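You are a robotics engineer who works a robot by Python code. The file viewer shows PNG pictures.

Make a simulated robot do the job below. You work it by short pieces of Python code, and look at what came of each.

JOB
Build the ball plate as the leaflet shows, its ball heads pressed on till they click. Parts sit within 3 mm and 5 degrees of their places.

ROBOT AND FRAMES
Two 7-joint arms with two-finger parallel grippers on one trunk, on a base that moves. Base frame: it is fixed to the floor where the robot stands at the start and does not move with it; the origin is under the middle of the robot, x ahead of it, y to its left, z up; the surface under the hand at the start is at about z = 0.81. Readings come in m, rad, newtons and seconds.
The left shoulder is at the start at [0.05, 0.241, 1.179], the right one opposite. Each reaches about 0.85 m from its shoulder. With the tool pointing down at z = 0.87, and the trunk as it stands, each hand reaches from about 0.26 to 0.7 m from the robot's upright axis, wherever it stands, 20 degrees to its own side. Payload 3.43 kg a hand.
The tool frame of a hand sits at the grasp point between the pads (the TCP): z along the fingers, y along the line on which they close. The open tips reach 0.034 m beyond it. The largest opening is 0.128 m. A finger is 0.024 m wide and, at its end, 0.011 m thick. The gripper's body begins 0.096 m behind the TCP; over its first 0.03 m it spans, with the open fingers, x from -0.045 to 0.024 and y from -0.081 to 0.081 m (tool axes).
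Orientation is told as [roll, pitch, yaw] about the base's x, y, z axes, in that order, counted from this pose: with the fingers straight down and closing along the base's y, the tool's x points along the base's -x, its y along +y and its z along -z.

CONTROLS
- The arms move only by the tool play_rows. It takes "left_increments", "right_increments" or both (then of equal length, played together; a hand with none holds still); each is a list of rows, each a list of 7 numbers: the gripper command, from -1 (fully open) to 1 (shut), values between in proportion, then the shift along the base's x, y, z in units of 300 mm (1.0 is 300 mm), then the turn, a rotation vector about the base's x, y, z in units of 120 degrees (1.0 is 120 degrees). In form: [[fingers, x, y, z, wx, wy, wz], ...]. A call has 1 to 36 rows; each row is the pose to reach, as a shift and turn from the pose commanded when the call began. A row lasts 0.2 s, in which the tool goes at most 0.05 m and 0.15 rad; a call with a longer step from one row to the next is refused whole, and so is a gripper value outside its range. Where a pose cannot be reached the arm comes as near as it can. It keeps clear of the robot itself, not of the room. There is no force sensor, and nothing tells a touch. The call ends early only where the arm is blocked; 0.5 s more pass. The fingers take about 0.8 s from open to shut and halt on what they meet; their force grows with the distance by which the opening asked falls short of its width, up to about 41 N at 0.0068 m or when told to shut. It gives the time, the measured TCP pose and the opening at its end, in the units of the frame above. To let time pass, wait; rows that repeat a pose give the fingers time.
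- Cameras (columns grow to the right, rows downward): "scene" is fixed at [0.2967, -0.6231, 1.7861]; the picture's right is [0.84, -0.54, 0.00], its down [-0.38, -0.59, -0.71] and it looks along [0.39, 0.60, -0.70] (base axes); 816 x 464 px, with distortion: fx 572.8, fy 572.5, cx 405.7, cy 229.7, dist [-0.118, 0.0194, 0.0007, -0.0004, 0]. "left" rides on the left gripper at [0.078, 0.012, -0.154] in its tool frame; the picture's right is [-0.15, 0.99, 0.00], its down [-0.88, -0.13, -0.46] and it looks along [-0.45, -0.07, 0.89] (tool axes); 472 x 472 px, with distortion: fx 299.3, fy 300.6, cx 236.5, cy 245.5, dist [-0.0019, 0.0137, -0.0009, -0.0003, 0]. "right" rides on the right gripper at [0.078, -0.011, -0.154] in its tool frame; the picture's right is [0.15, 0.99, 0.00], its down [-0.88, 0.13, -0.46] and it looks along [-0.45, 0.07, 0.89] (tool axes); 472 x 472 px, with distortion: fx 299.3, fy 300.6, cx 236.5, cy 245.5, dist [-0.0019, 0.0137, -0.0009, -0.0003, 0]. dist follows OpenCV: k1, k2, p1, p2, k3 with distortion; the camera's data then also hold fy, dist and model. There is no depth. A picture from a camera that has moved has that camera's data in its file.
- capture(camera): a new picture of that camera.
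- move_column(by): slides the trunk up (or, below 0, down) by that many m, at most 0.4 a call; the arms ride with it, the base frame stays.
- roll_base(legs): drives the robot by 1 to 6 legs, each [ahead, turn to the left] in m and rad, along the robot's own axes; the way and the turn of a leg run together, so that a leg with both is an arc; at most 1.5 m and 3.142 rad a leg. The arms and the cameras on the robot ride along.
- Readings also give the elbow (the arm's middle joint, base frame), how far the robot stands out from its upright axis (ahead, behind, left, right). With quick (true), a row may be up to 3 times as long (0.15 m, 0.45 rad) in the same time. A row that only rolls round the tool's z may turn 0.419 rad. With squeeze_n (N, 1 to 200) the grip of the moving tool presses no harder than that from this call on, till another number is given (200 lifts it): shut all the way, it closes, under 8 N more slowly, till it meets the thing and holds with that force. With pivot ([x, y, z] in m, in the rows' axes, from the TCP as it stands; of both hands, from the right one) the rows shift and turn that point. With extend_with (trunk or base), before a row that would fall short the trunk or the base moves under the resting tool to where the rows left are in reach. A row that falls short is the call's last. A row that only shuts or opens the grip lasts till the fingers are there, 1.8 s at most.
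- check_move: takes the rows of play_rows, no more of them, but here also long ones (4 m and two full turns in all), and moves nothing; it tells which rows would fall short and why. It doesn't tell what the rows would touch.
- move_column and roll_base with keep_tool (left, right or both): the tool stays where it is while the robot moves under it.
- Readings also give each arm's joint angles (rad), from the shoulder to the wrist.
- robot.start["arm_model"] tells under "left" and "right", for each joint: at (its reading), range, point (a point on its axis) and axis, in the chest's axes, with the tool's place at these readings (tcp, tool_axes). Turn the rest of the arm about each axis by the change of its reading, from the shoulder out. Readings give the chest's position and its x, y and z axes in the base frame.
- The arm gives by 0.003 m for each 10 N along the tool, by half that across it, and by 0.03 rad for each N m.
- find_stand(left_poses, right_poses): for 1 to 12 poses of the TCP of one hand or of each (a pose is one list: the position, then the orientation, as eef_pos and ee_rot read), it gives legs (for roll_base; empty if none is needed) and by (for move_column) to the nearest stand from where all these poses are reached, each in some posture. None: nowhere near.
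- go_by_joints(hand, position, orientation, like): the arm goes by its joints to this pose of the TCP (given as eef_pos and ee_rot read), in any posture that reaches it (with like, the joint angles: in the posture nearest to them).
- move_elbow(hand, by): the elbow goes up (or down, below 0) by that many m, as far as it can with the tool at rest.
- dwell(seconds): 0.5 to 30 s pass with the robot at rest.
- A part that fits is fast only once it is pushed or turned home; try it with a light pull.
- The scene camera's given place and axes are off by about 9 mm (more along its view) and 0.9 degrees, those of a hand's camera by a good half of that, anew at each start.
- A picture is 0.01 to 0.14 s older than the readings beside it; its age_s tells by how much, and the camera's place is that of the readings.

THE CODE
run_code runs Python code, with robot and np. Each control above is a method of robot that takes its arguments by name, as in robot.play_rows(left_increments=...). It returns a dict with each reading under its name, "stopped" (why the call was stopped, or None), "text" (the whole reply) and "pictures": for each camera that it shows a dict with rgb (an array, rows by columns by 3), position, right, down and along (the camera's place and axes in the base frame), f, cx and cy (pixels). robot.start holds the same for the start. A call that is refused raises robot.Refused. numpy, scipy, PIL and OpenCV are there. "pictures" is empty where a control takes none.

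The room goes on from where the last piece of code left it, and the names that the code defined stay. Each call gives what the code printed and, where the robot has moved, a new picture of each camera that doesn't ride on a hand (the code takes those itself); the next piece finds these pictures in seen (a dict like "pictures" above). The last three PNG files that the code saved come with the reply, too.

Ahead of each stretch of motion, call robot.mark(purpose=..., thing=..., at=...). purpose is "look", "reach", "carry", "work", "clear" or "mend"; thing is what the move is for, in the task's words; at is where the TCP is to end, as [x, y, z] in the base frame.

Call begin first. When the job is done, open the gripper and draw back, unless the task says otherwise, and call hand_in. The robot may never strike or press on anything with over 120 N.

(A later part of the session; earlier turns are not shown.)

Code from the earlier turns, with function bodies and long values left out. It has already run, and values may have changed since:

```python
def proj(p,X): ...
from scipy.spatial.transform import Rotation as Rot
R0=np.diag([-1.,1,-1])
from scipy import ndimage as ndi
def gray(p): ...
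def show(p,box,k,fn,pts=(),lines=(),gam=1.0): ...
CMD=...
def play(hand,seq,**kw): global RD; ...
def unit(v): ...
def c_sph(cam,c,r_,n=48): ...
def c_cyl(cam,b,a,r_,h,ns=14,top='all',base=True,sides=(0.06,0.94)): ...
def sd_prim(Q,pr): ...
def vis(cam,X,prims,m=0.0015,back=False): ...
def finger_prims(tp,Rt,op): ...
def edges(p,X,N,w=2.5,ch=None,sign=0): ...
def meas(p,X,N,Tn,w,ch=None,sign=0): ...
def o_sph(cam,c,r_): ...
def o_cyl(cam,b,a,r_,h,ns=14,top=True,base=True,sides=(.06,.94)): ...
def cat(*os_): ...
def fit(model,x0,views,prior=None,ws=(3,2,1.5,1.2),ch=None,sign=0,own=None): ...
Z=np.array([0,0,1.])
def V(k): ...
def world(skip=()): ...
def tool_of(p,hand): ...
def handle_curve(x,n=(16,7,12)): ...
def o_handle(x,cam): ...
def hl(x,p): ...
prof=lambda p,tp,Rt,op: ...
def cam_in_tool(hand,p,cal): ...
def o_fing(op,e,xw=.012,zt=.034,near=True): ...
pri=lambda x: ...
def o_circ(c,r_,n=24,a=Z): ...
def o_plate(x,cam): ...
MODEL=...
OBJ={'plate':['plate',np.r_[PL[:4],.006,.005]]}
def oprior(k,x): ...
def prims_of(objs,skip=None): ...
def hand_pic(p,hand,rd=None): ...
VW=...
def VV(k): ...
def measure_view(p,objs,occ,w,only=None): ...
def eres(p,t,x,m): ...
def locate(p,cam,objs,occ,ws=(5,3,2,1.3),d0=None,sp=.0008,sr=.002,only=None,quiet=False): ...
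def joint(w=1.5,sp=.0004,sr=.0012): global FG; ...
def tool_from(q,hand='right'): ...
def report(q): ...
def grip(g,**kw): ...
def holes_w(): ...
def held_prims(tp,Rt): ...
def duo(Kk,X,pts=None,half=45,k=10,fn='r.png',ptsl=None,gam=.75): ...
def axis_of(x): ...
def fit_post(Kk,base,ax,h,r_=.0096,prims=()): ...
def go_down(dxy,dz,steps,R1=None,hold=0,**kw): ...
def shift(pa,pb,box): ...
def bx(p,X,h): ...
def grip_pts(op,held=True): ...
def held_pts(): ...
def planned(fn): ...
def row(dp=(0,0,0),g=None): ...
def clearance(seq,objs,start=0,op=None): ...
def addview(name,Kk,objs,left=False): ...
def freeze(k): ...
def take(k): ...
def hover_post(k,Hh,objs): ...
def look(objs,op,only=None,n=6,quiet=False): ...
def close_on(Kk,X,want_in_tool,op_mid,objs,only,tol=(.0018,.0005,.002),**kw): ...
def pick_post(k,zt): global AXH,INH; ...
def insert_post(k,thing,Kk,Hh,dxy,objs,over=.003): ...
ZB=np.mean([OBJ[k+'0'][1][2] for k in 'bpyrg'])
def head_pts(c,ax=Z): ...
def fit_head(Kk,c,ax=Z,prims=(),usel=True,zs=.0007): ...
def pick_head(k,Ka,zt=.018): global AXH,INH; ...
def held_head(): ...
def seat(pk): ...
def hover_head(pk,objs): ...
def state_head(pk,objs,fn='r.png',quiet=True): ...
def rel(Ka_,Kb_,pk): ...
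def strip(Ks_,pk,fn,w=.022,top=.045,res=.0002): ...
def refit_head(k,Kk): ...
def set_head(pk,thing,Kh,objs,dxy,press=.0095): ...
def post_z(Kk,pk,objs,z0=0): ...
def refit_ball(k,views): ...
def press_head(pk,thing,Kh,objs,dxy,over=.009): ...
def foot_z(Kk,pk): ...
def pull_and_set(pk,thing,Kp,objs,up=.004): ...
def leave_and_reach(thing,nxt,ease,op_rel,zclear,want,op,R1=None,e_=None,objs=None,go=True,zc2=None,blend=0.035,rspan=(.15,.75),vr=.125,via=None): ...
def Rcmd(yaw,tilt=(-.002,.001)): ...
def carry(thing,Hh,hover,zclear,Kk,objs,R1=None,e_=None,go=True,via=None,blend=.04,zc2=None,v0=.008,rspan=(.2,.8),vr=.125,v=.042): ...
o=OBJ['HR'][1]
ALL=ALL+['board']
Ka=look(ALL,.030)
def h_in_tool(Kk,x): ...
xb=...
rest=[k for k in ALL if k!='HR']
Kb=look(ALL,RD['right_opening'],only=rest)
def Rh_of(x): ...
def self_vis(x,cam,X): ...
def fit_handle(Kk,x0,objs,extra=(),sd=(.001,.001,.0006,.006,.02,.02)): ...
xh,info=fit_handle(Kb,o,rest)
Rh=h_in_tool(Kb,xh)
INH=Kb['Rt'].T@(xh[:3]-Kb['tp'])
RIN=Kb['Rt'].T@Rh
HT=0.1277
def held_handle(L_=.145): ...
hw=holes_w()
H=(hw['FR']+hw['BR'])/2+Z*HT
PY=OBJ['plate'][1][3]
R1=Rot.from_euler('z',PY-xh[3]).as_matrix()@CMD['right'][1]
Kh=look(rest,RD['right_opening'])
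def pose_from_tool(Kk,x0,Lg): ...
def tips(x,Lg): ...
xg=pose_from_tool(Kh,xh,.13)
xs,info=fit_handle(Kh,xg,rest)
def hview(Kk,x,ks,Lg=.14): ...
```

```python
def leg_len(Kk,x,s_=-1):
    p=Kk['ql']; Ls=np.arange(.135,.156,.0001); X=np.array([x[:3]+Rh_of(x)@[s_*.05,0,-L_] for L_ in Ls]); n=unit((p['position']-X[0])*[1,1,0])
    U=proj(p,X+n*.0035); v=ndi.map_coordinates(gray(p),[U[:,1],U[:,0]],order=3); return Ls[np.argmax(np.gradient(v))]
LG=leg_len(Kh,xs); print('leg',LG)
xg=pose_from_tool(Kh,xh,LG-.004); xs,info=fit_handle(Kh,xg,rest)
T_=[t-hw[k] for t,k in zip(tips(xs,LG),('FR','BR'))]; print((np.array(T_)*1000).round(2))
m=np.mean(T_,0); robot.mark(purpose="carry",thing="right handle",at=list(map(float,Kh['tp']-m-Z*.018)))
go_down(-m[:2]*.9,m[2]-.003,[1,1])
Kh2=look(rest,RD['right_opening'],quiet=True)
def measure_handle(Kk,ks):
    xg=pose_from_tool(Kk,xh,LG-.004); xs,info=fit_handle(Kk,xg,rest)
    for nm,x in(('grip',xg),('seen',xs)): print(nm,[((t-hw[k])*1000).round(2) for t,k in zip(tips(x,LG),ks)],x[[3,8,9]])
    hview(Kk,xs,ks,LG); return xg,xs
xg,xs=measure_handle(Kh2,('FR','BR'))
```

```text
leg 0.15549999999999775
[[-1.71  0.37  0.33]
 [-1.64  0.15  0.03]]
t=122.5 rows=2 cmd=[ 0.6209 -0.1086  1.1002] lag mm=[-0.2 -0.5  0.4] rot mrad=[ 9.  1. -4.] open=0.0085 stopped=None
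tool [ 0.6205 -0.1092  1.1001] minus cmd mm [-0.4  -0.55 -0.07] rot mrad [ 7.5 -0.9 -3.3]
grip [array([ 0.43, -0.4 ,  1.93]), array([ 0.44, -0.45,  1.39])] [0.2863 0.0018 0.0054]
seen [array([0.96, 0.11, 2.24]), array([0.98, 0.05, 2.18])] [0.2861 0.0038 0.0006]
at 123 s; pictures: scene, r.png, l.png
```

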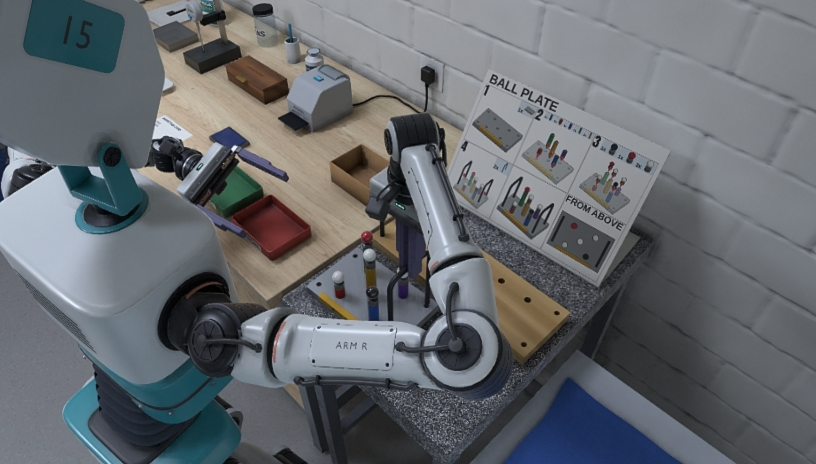

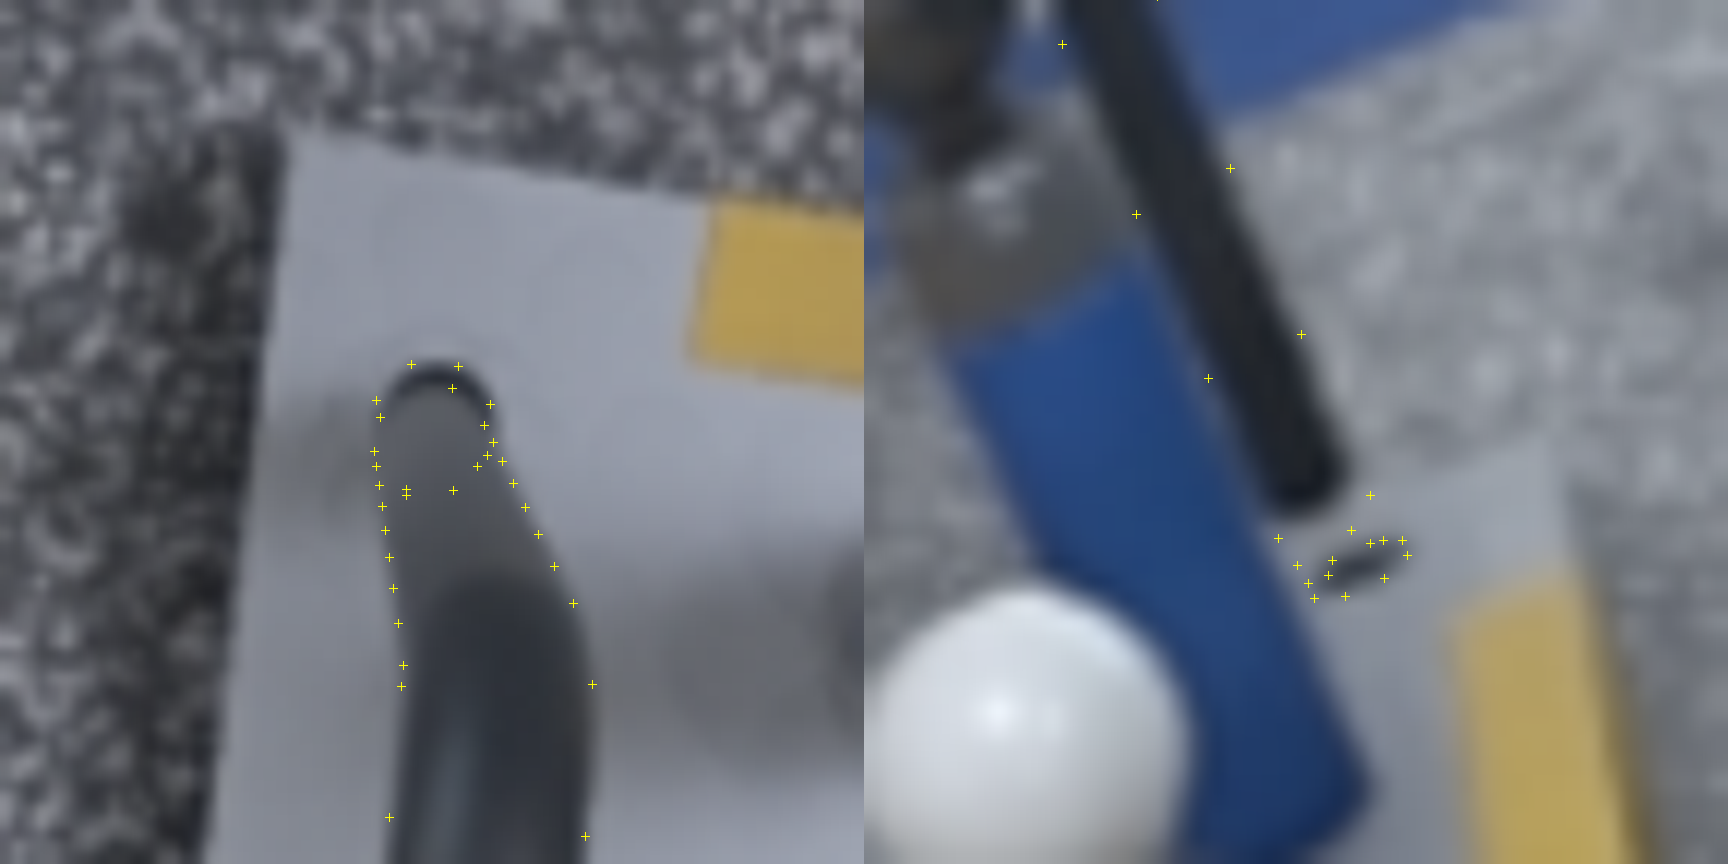

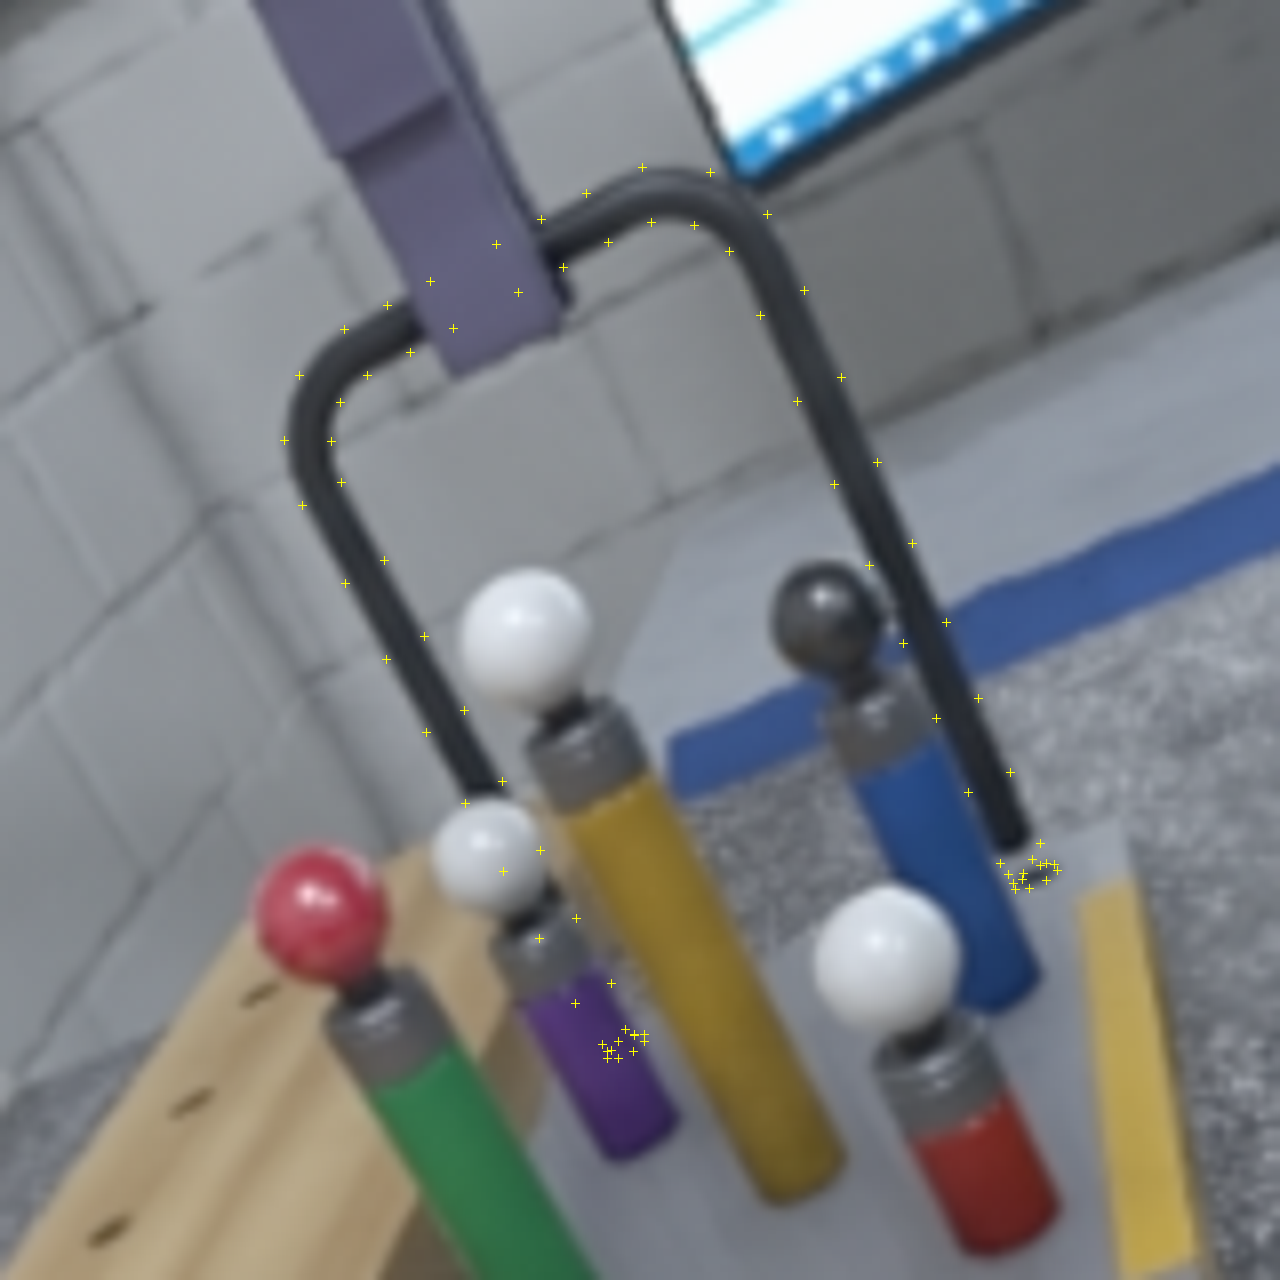

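```python
LG=.149
m=np.mean([t-hw[k] for t,k in zip(tips(xs,LG),('FR','BR'))],0); print(m)
go_down([-.0008,0],m[2]+.006,[2,3,3,3,3])
Kh3=look(rest,RD['right_opening'],quiet=True); xg,xs=measure_handle(Kh3,('FR','BR'))
```

```text
[0.001  0.0001 0.0087]
t=123.8 rows=5 cmd=[ 0.6201 -0.1086  1.0855] lag mm=[ 0.1  1.3 -0.3] rot mrad=[ 5.  4. -3.] open=0.0085 stopped=None
tool [ 0.6199 -0.1087  1.0853] minus cmd mm [-0.16 -0.01 -0.13] rot mrad [ 4.6  2.2 -4.6]
grip [array([-0.65, -0.3 , -6.15]), array([-0.6 , -0.47, -7.06])] [ 0.285  -0.0002  0.0091]
seen [array([-0.49,  0.32, -5.77]), array([-0.4 , -0.01, -6.55])] [0.2833 0.003  0.0078]
at 124 s; pictures: scene, r.png, l.png
```

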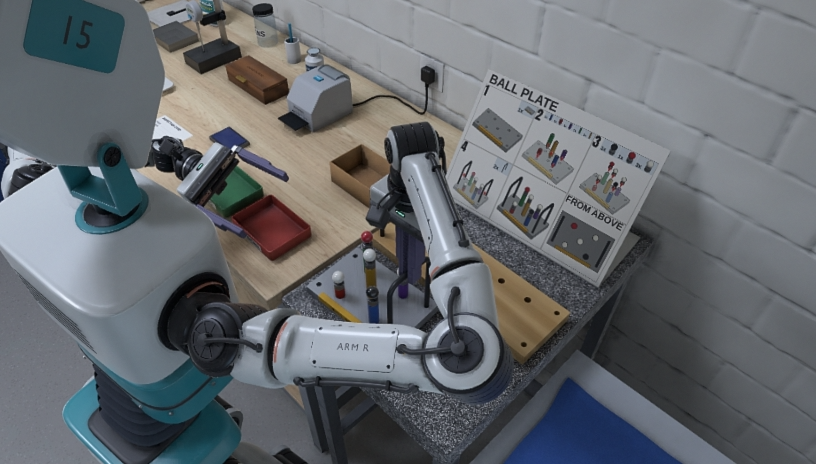

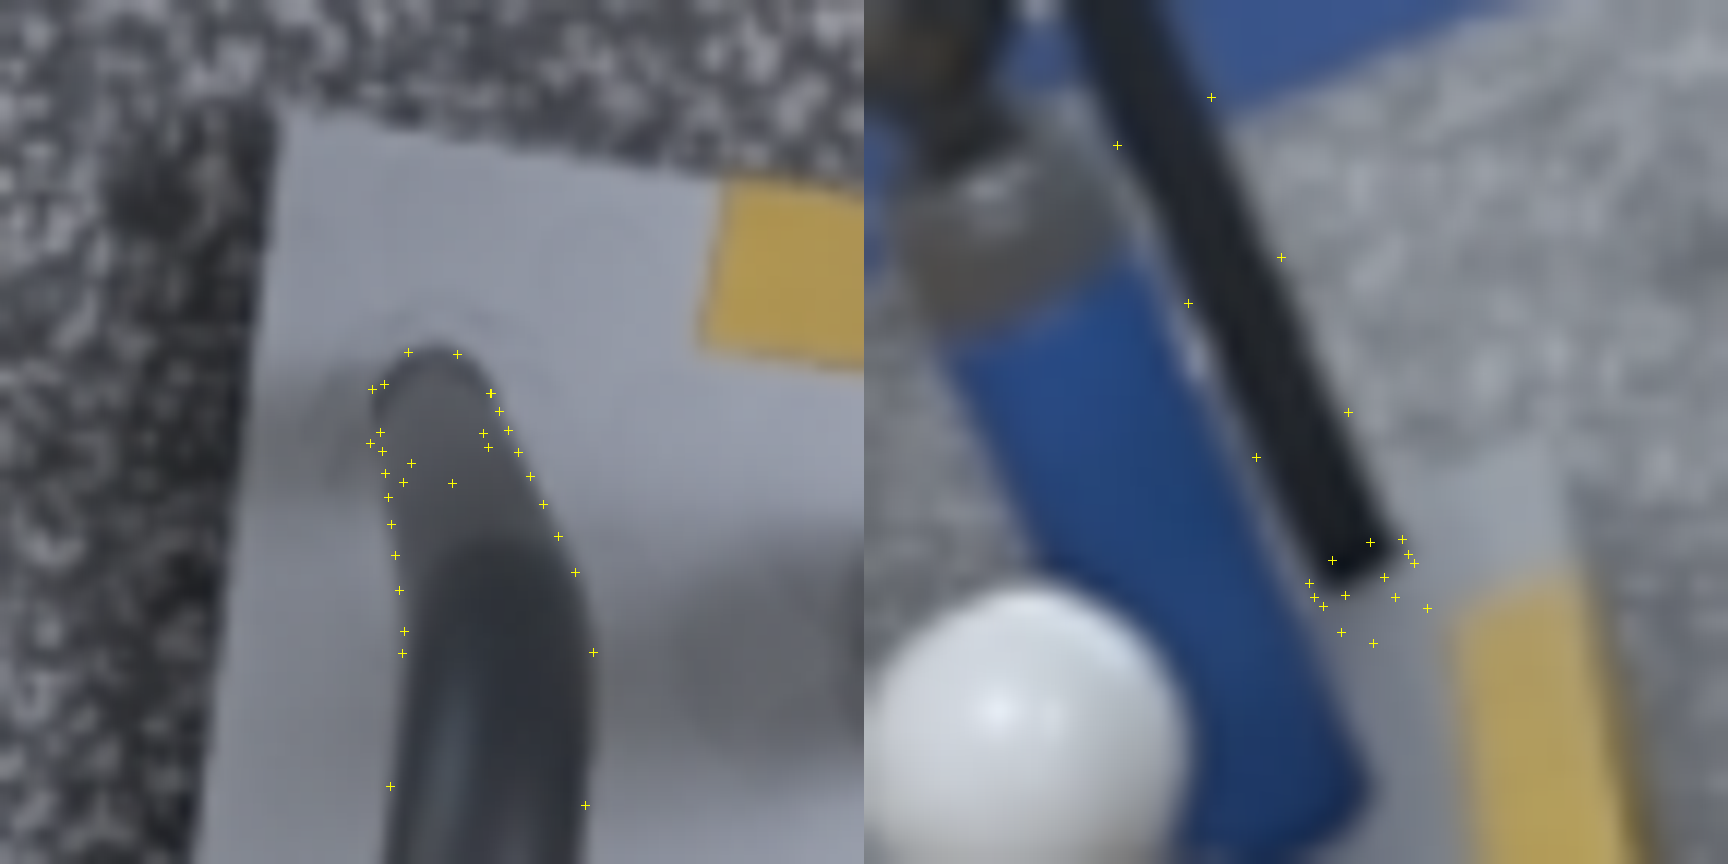

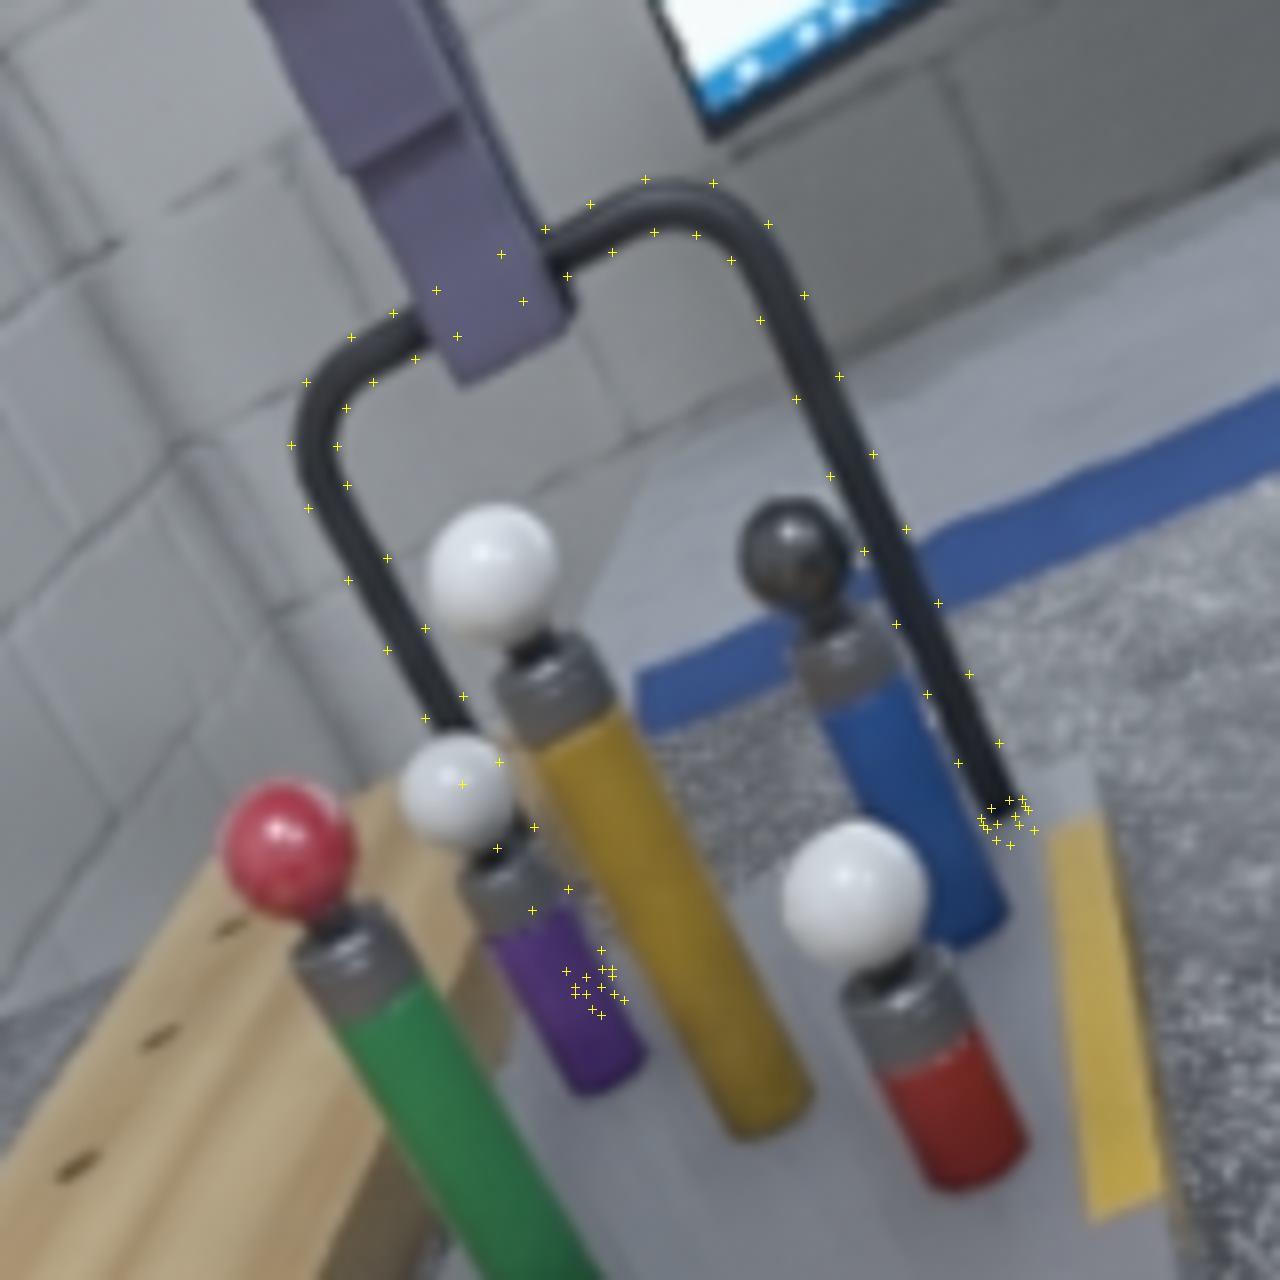

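```python
go_down([.0002,0],.0165,[4,4,4,3,2])
Kh4=look(rest,RD['right_opening'],quiet=True); xg,xs=measure_handle(Kh4,('FR','BR'))
# plate thickness from the side view of its near left edge
pl=OBJ['plate'][1]; Rp=Rot.from_euler('z',pl[3]).as_matrix(); p=Kh4['ql']
zs=np.arange(.004,-.032,-.0002)
for yy in (.110,):
    X=np.array([[pl[:3]+Rp@[xx,yy,z] for xx in np.linspace(-.03,.03,21)] for z in zs]); U=proj(p,X.reshape(-1,3)); v=ndi.map_coordinates(gray(p),[U[:,1],U[:,0]],order=1).reshape(len(zs),-1)
    print(np.c_[zs*1000,v.mean(1),v.std(1)][::5].round(1).T)
```

```text
t=125.0 rows=5 cmd=[ 0.6203 -0.1086  1.069 ] lag mm=[-0.8 -0.6  6.7] rot mrad=[ 7. -1. -3.] open=0.0085 stopped=None
tool [ 0.6195 -0.1084  1.0755] minus cmd mm [-0.79  0.23  6.56] rot mrad [ 7.3 -1.6 -2.8]
grip [array([ -0.4 ,   0.31, -16.18]), array([ -0.41,   0.31, -16.66])] [0.2868 0.0013 0.0047]
seen [array([ -0.58,   0.31, -15.38]), array([ -0.53,   0.14, -16.  ])] [0.285  0.0012 0.0062]
[[  4.    3.    2.    1.   -0.   -1.   -2.   -3.   -4.   -5.   -6.   -7.   -8.   -9.  -10.  -11.  -12.  -13.  -14.  -15.  -16.  -17.  -18.  -19.  -20.  -21.
  -22.  -23.  -24.  -25.  -26.  -27.  -28.  -29.  -30.  -31. ]
 [102.5 102.7 102.5 100.4  95.5  90.3  87.4  86.   84.7  83.3  81.8  80.5  79.2  78.2  77.4  76.6  75.8  74.8  73.7  72.8  71.8  70.2  67.4  61.9  53.9  48.3
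   49.5  55.4  59.9  61.5  62.2  64.4  69.8  73.1  73.9  74.9]
 [  2.    2.1   2.    2.    1.9   1.7   1.7   1.7   1.8   1.8   1.7   1.7   1.6   1.4   1.3   1.3   1.4   1.4   1.4   1.5   1.4   1.3   1.1   2.5   4.7   5.8
    6.7   8.3   9.5  11.6  10.8  10.    8.1   7.9   9.   12. ]]
at 125 s; pictures: scene, r.png, l.png
```

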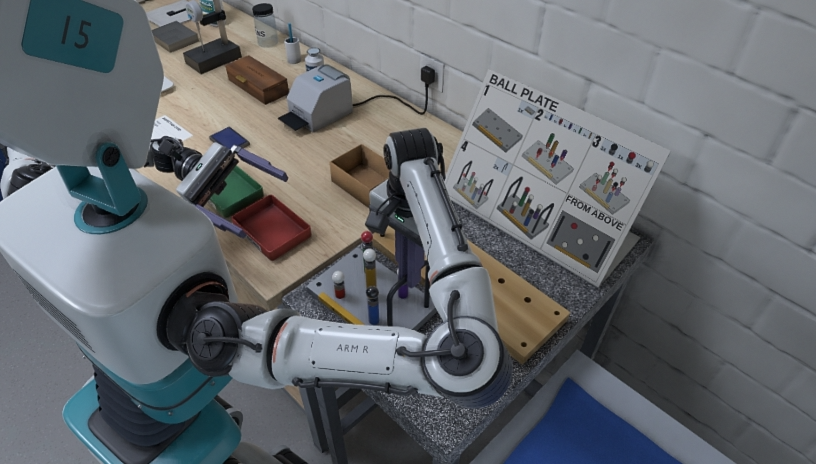

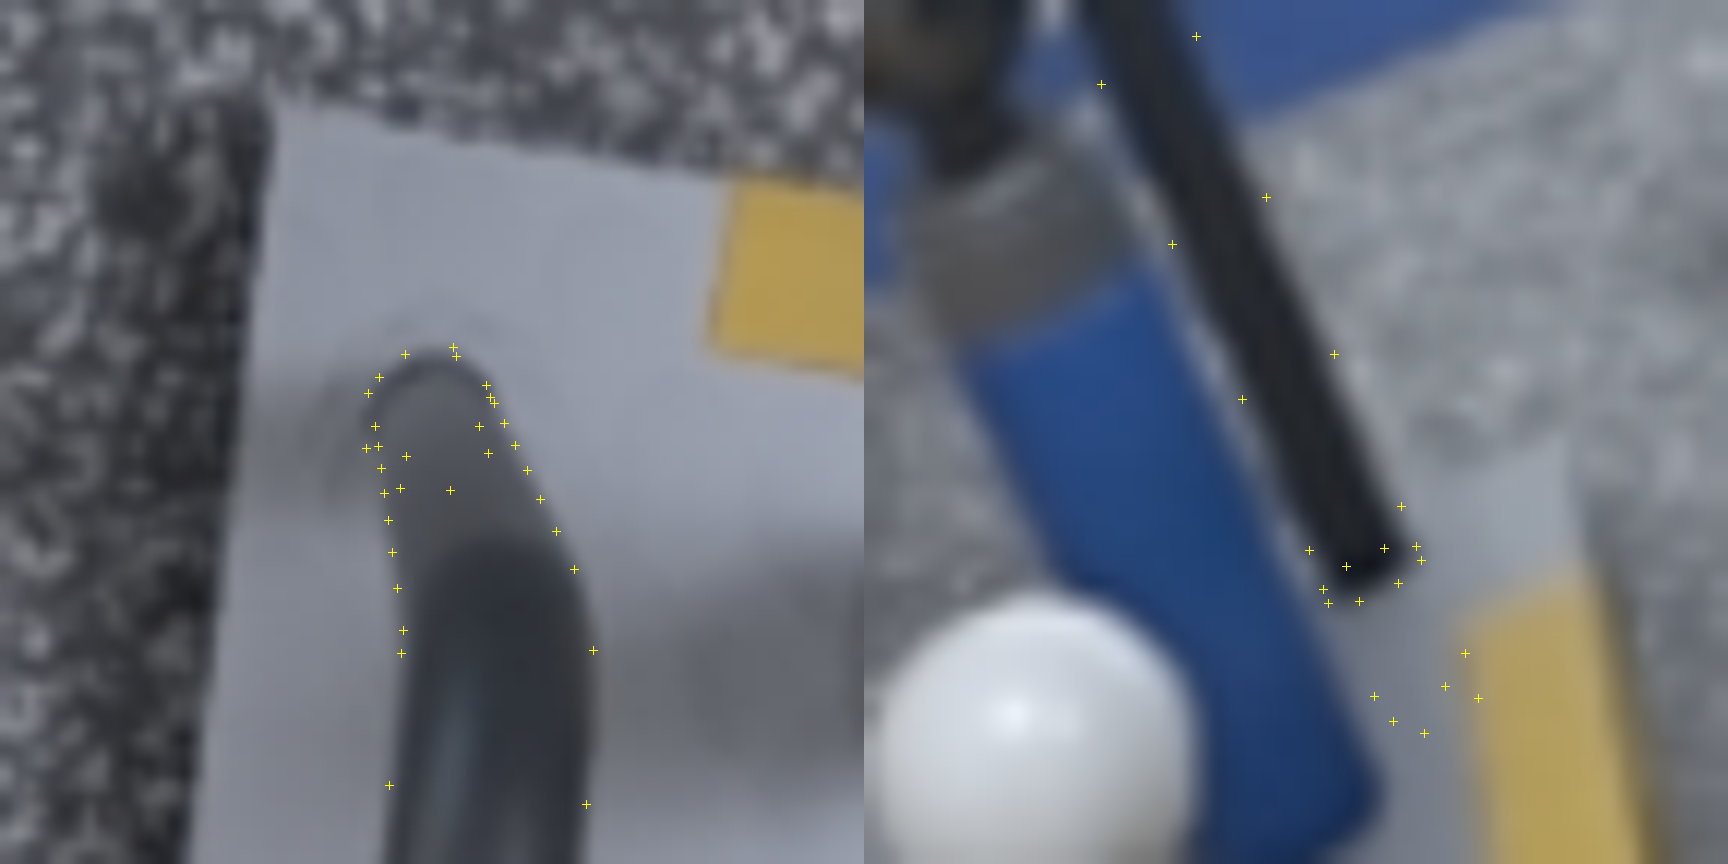

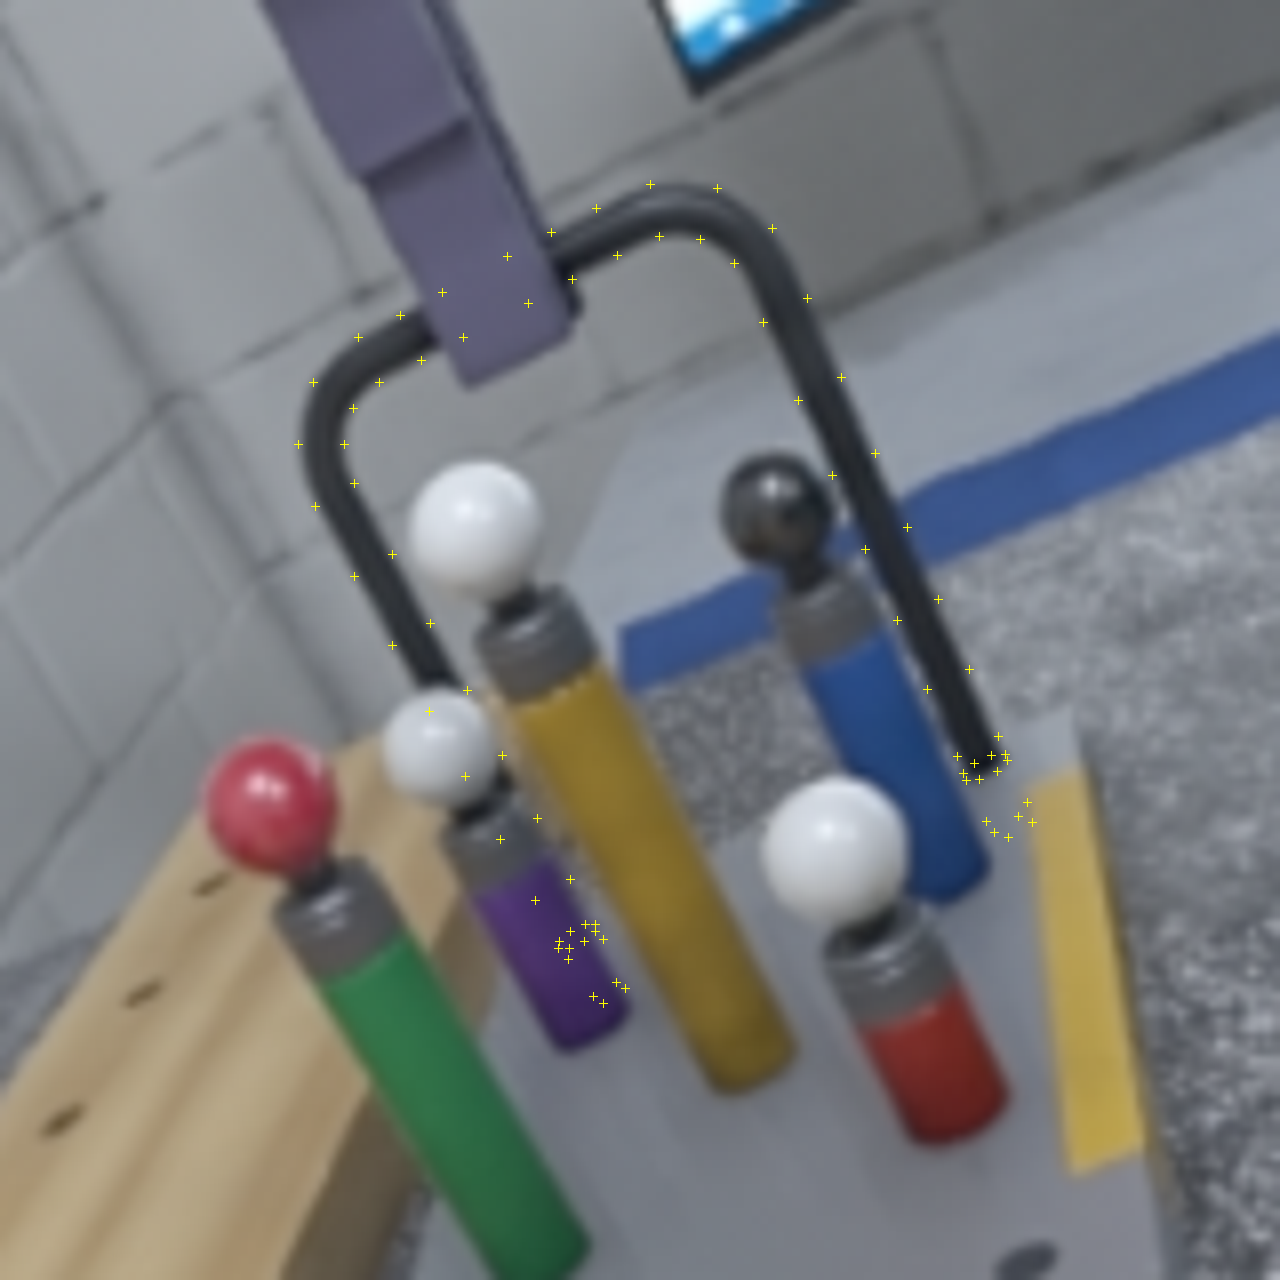

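```python
xs[7]=.126; OBJ['HR'][1]=xs.copy(); HELD=[]
o=OBJ['HL'][1]; print(o)
EB=np.array([-0.0003,-0.0002,0.0])
leave_and_reach("right handle","left handle",.006,.030,1.13,o[:3]+Z*.022,.030,R1=Rcmd(0.207,(-.004,.001)),zc2=1.13)
Ka=look(ALL,.030); rest=[k for k in ALL if k!='HL']
xa,info=fit_handle(Ka,o,rest); print(((xa-o)*1000).round(2),info); h_in_tool(Ka,xa); print(RD['right_joint angles'])
show(Ka['q'],(0,0,472,400),3,'r.png',pts=proj(Ka['q'],o_handle(xa,Ka['q']['position'])[0][::2]),gam=.8); show(Ka['ql'],(100,90,340,310),5,'l.png',gam=.8)
```

```text
[ 0.7381  0.1166  1.0533  0.2069  0.0501  0.0202  0.0046  0.1198  0.0026 -0.    ]
14 rows; clearance {'HL': 10.0, 'HR': 11.4} every row is in reach
t=125.8 rows=2 cmd=[ 0.6203 -0.1086  1.075 ] lag mm=[-0.1 -0.5  0.1] rot mrad=[10. -2. -3.] open=0.0295 stopped=None
t=128.7 rows=12 cmd=[0.7384 0.1168 1.0753] lag mm=[-1.3 -0.1  1.2] rot mrad=[ 6. -1.  4.] open=0.0295 stopped=None
right pose shift [ 0.8  0.1  0.4 -0.1 -0.1 -0.8] {'plate': (17, 0.2), 'g': (9, 1.12), 'HL': (45, 0.31), 'board': (48, 0.22)}
tool [0.7375 0.1169 1.0773] minus cmd mm [-0.94  0.02  2.04] rot mrad [5.9 0.1 3.2]
[ 0.04  0.07 -0.35  1.16  0.    0.    0.11  0.    0.47  2.17] [(78, 0.24), (41, 0.1)]
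bar in tool mm [-0.65 -0.34 24.39] turn of handle against tool mrad [ 0.6  1.6 -2.1]
[2.002, 0.4, -1.859, 1.206, 1.979, -1.611, 0.958]
at 129 s; pictures: scene, r.png, l.png
```

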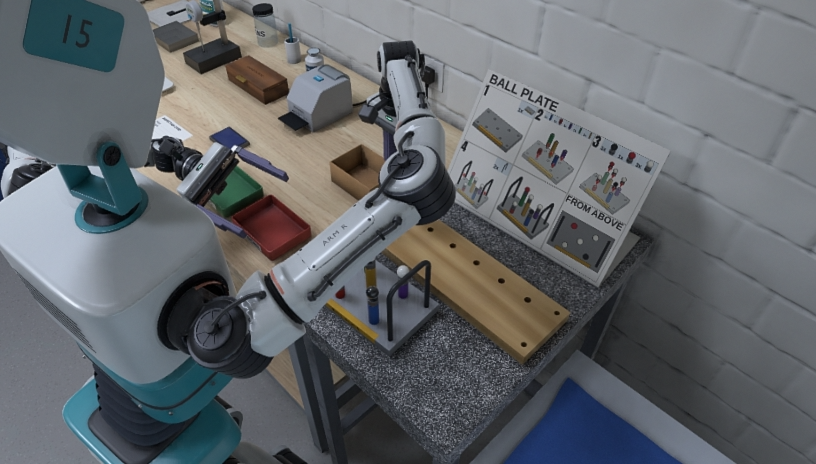

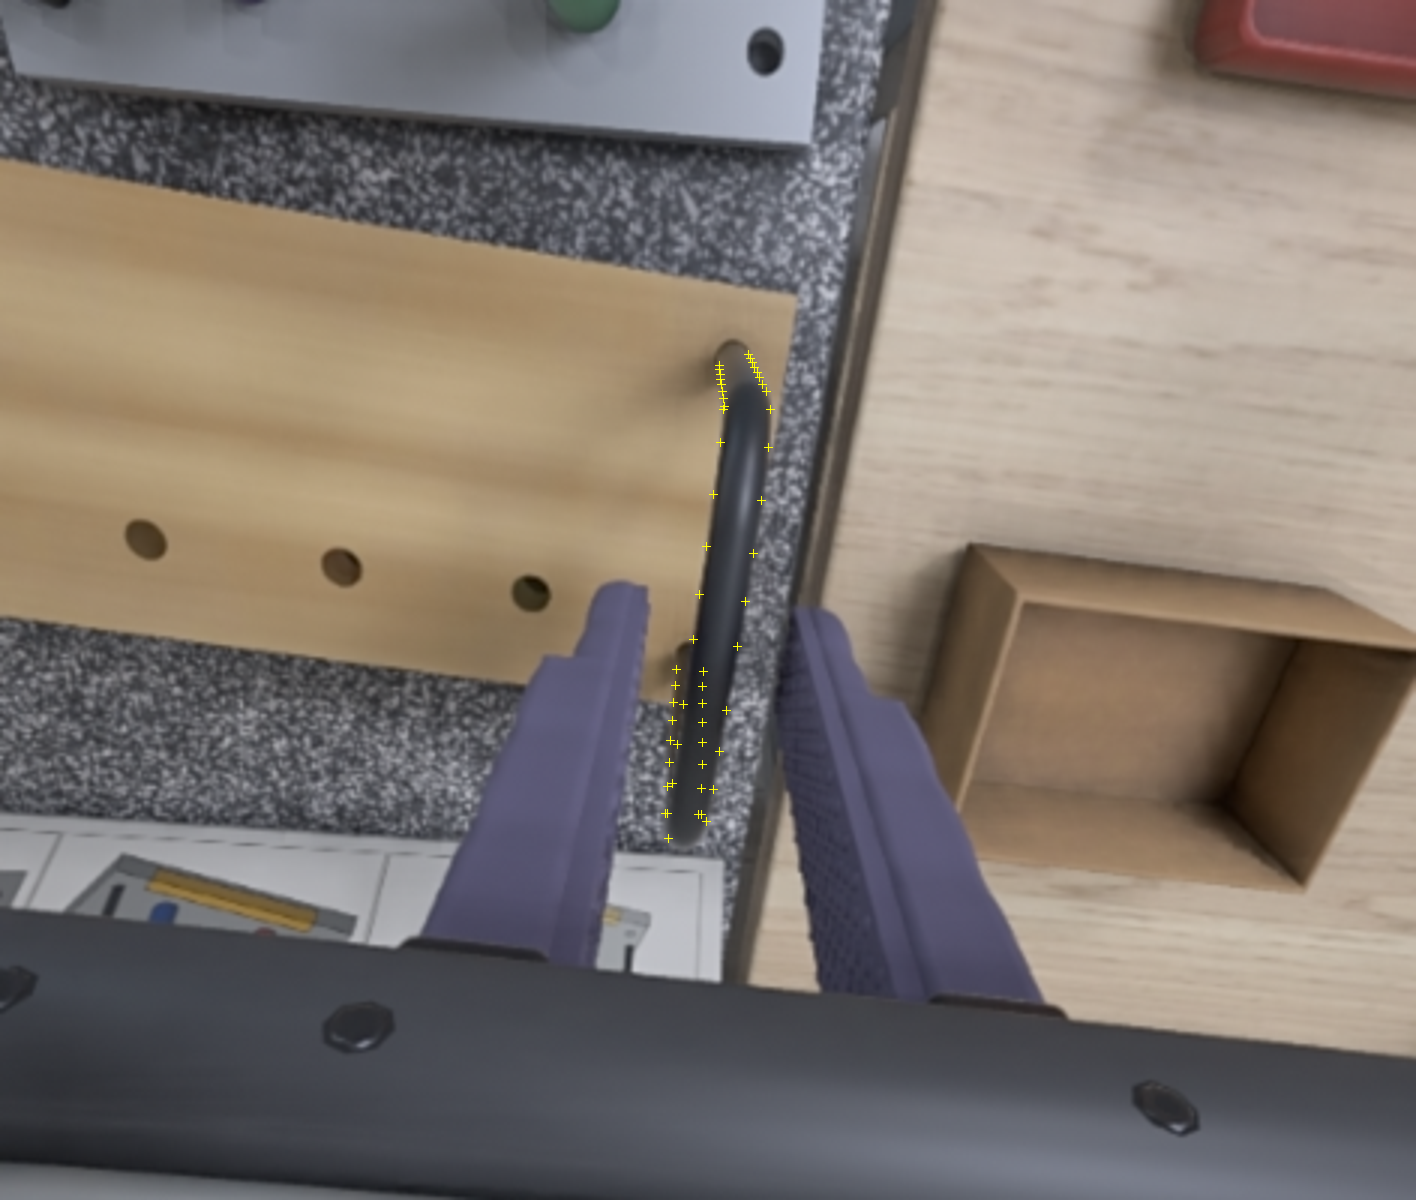

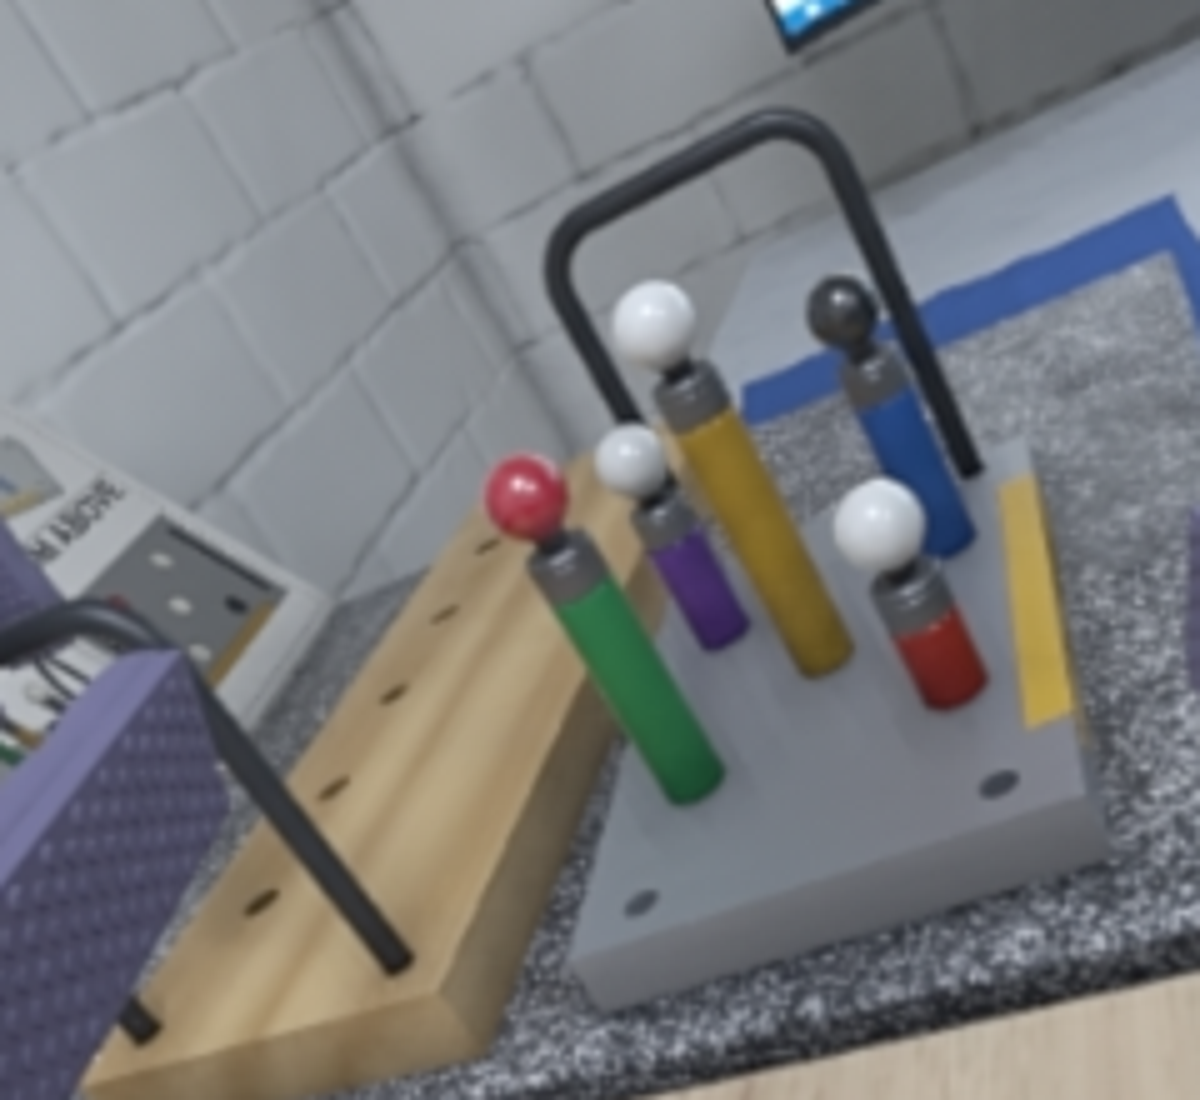

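```python
grip(1)
Kb=look(ALL,RD['right_opening'],only=rest)
xh,info=fit_handle(Kb,xa,rest); print(((xh-xa)*1000).round(2),info); Rh=h_in_tool(Kb,xh)
INH=Kb['Rt'].T@(xh[:3]-Kb['tp']); RIN=Kb['Rt'].T@Rh; HELD=held_handle(LG)
assert .007<RD['right_opening']<.010 and np.abs(xh[8:10]).max()<.015
H=(hw['FL']+hw['BL'])/2+Z*LG
R1=Rot.from_euler('z',PY-xh[3]).as_matrix()@CMD['right'][1]
EP=np.array([-0.0004,-0.0002,0.0005])
carry("left handle",H,.007,1.137,Kb,rest,R1=R1,blend=.028,v0=.006,rspan=(.25,.8),v=.036)
Kh=look(rest,RD['right_opening']); xg,xs=measure_handle(Kh,('FL','BL'))
```

```text
t=129.4 rows=1 cmd=[0.7384 0.1168 1.0753] lag mm=[-1.2 -0.2  1.1] rot mrad=[ 6. -2. -6.] open=0.0086 stopped=None
right pose shift [ 0.   0.1  0.3 -0.4 -0.2 -0.3] {'plate': (19, 0.2), 'g': (10, 1.1), 'board': (48, 0.2)}
tool [0.7368 0.1167 1.077 ] minus cmd mm [-1.62 -0.12  1.67] rot mrad [ 5.7 -1.7 -4.7]
[-0.14  0.15  0.53 -4.78  0.    0.    0.02  0.   -2.52 -0.19] [(45, 0.11), (44, 0.1)]
bar in tool mm [-1.2  -0.15 23.5 ] turn of handle against tool mrad [-1.6  2.8  1. ]
12 rows; clearance {} every row is in reach
t=132.2 rows=12 cmd=[0.5651 0.0736 1.1002] lag mm=[-1.3 -0.2 -0.3] rot mrad=[ 5. -4.  3.] open=0.0086 stopped=None
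right pose shift [-0.2 -0.5 -0.9  0.2 -0.3 -1.6] {'plate': (11, 0.03), 'b': (30, 0.12), 'y': (31, 0.21), 'r': (12, 0.19), 'g': (29, 0.2), 'hr': (8, 0.74), 'w1': (24, 0.19), 'w2': (24, 0.19), 'w3': (24, 0.19), 'hb': (21, 0.39), 'HR': (22, 0.43)}
tool [0.5643 0.0716 1.099 ] minus cmd mm [-0.8  -2.01 -1.27] rot mrad [ 6.1 -3.3  1.8]
grip [array([-0.26, -2.07,  5.23]), array([-0.45, -1.45,  5.24])] [ 0.2932  0.0002 -0.0001]
seen [array([-0.21, -2.18,  5.66]), array([-0.46, -1.35,  5.79])] [ 0.2954 -0.0005 -0.0014]
at 132 s; pictures: scene, r.png, l.png
```

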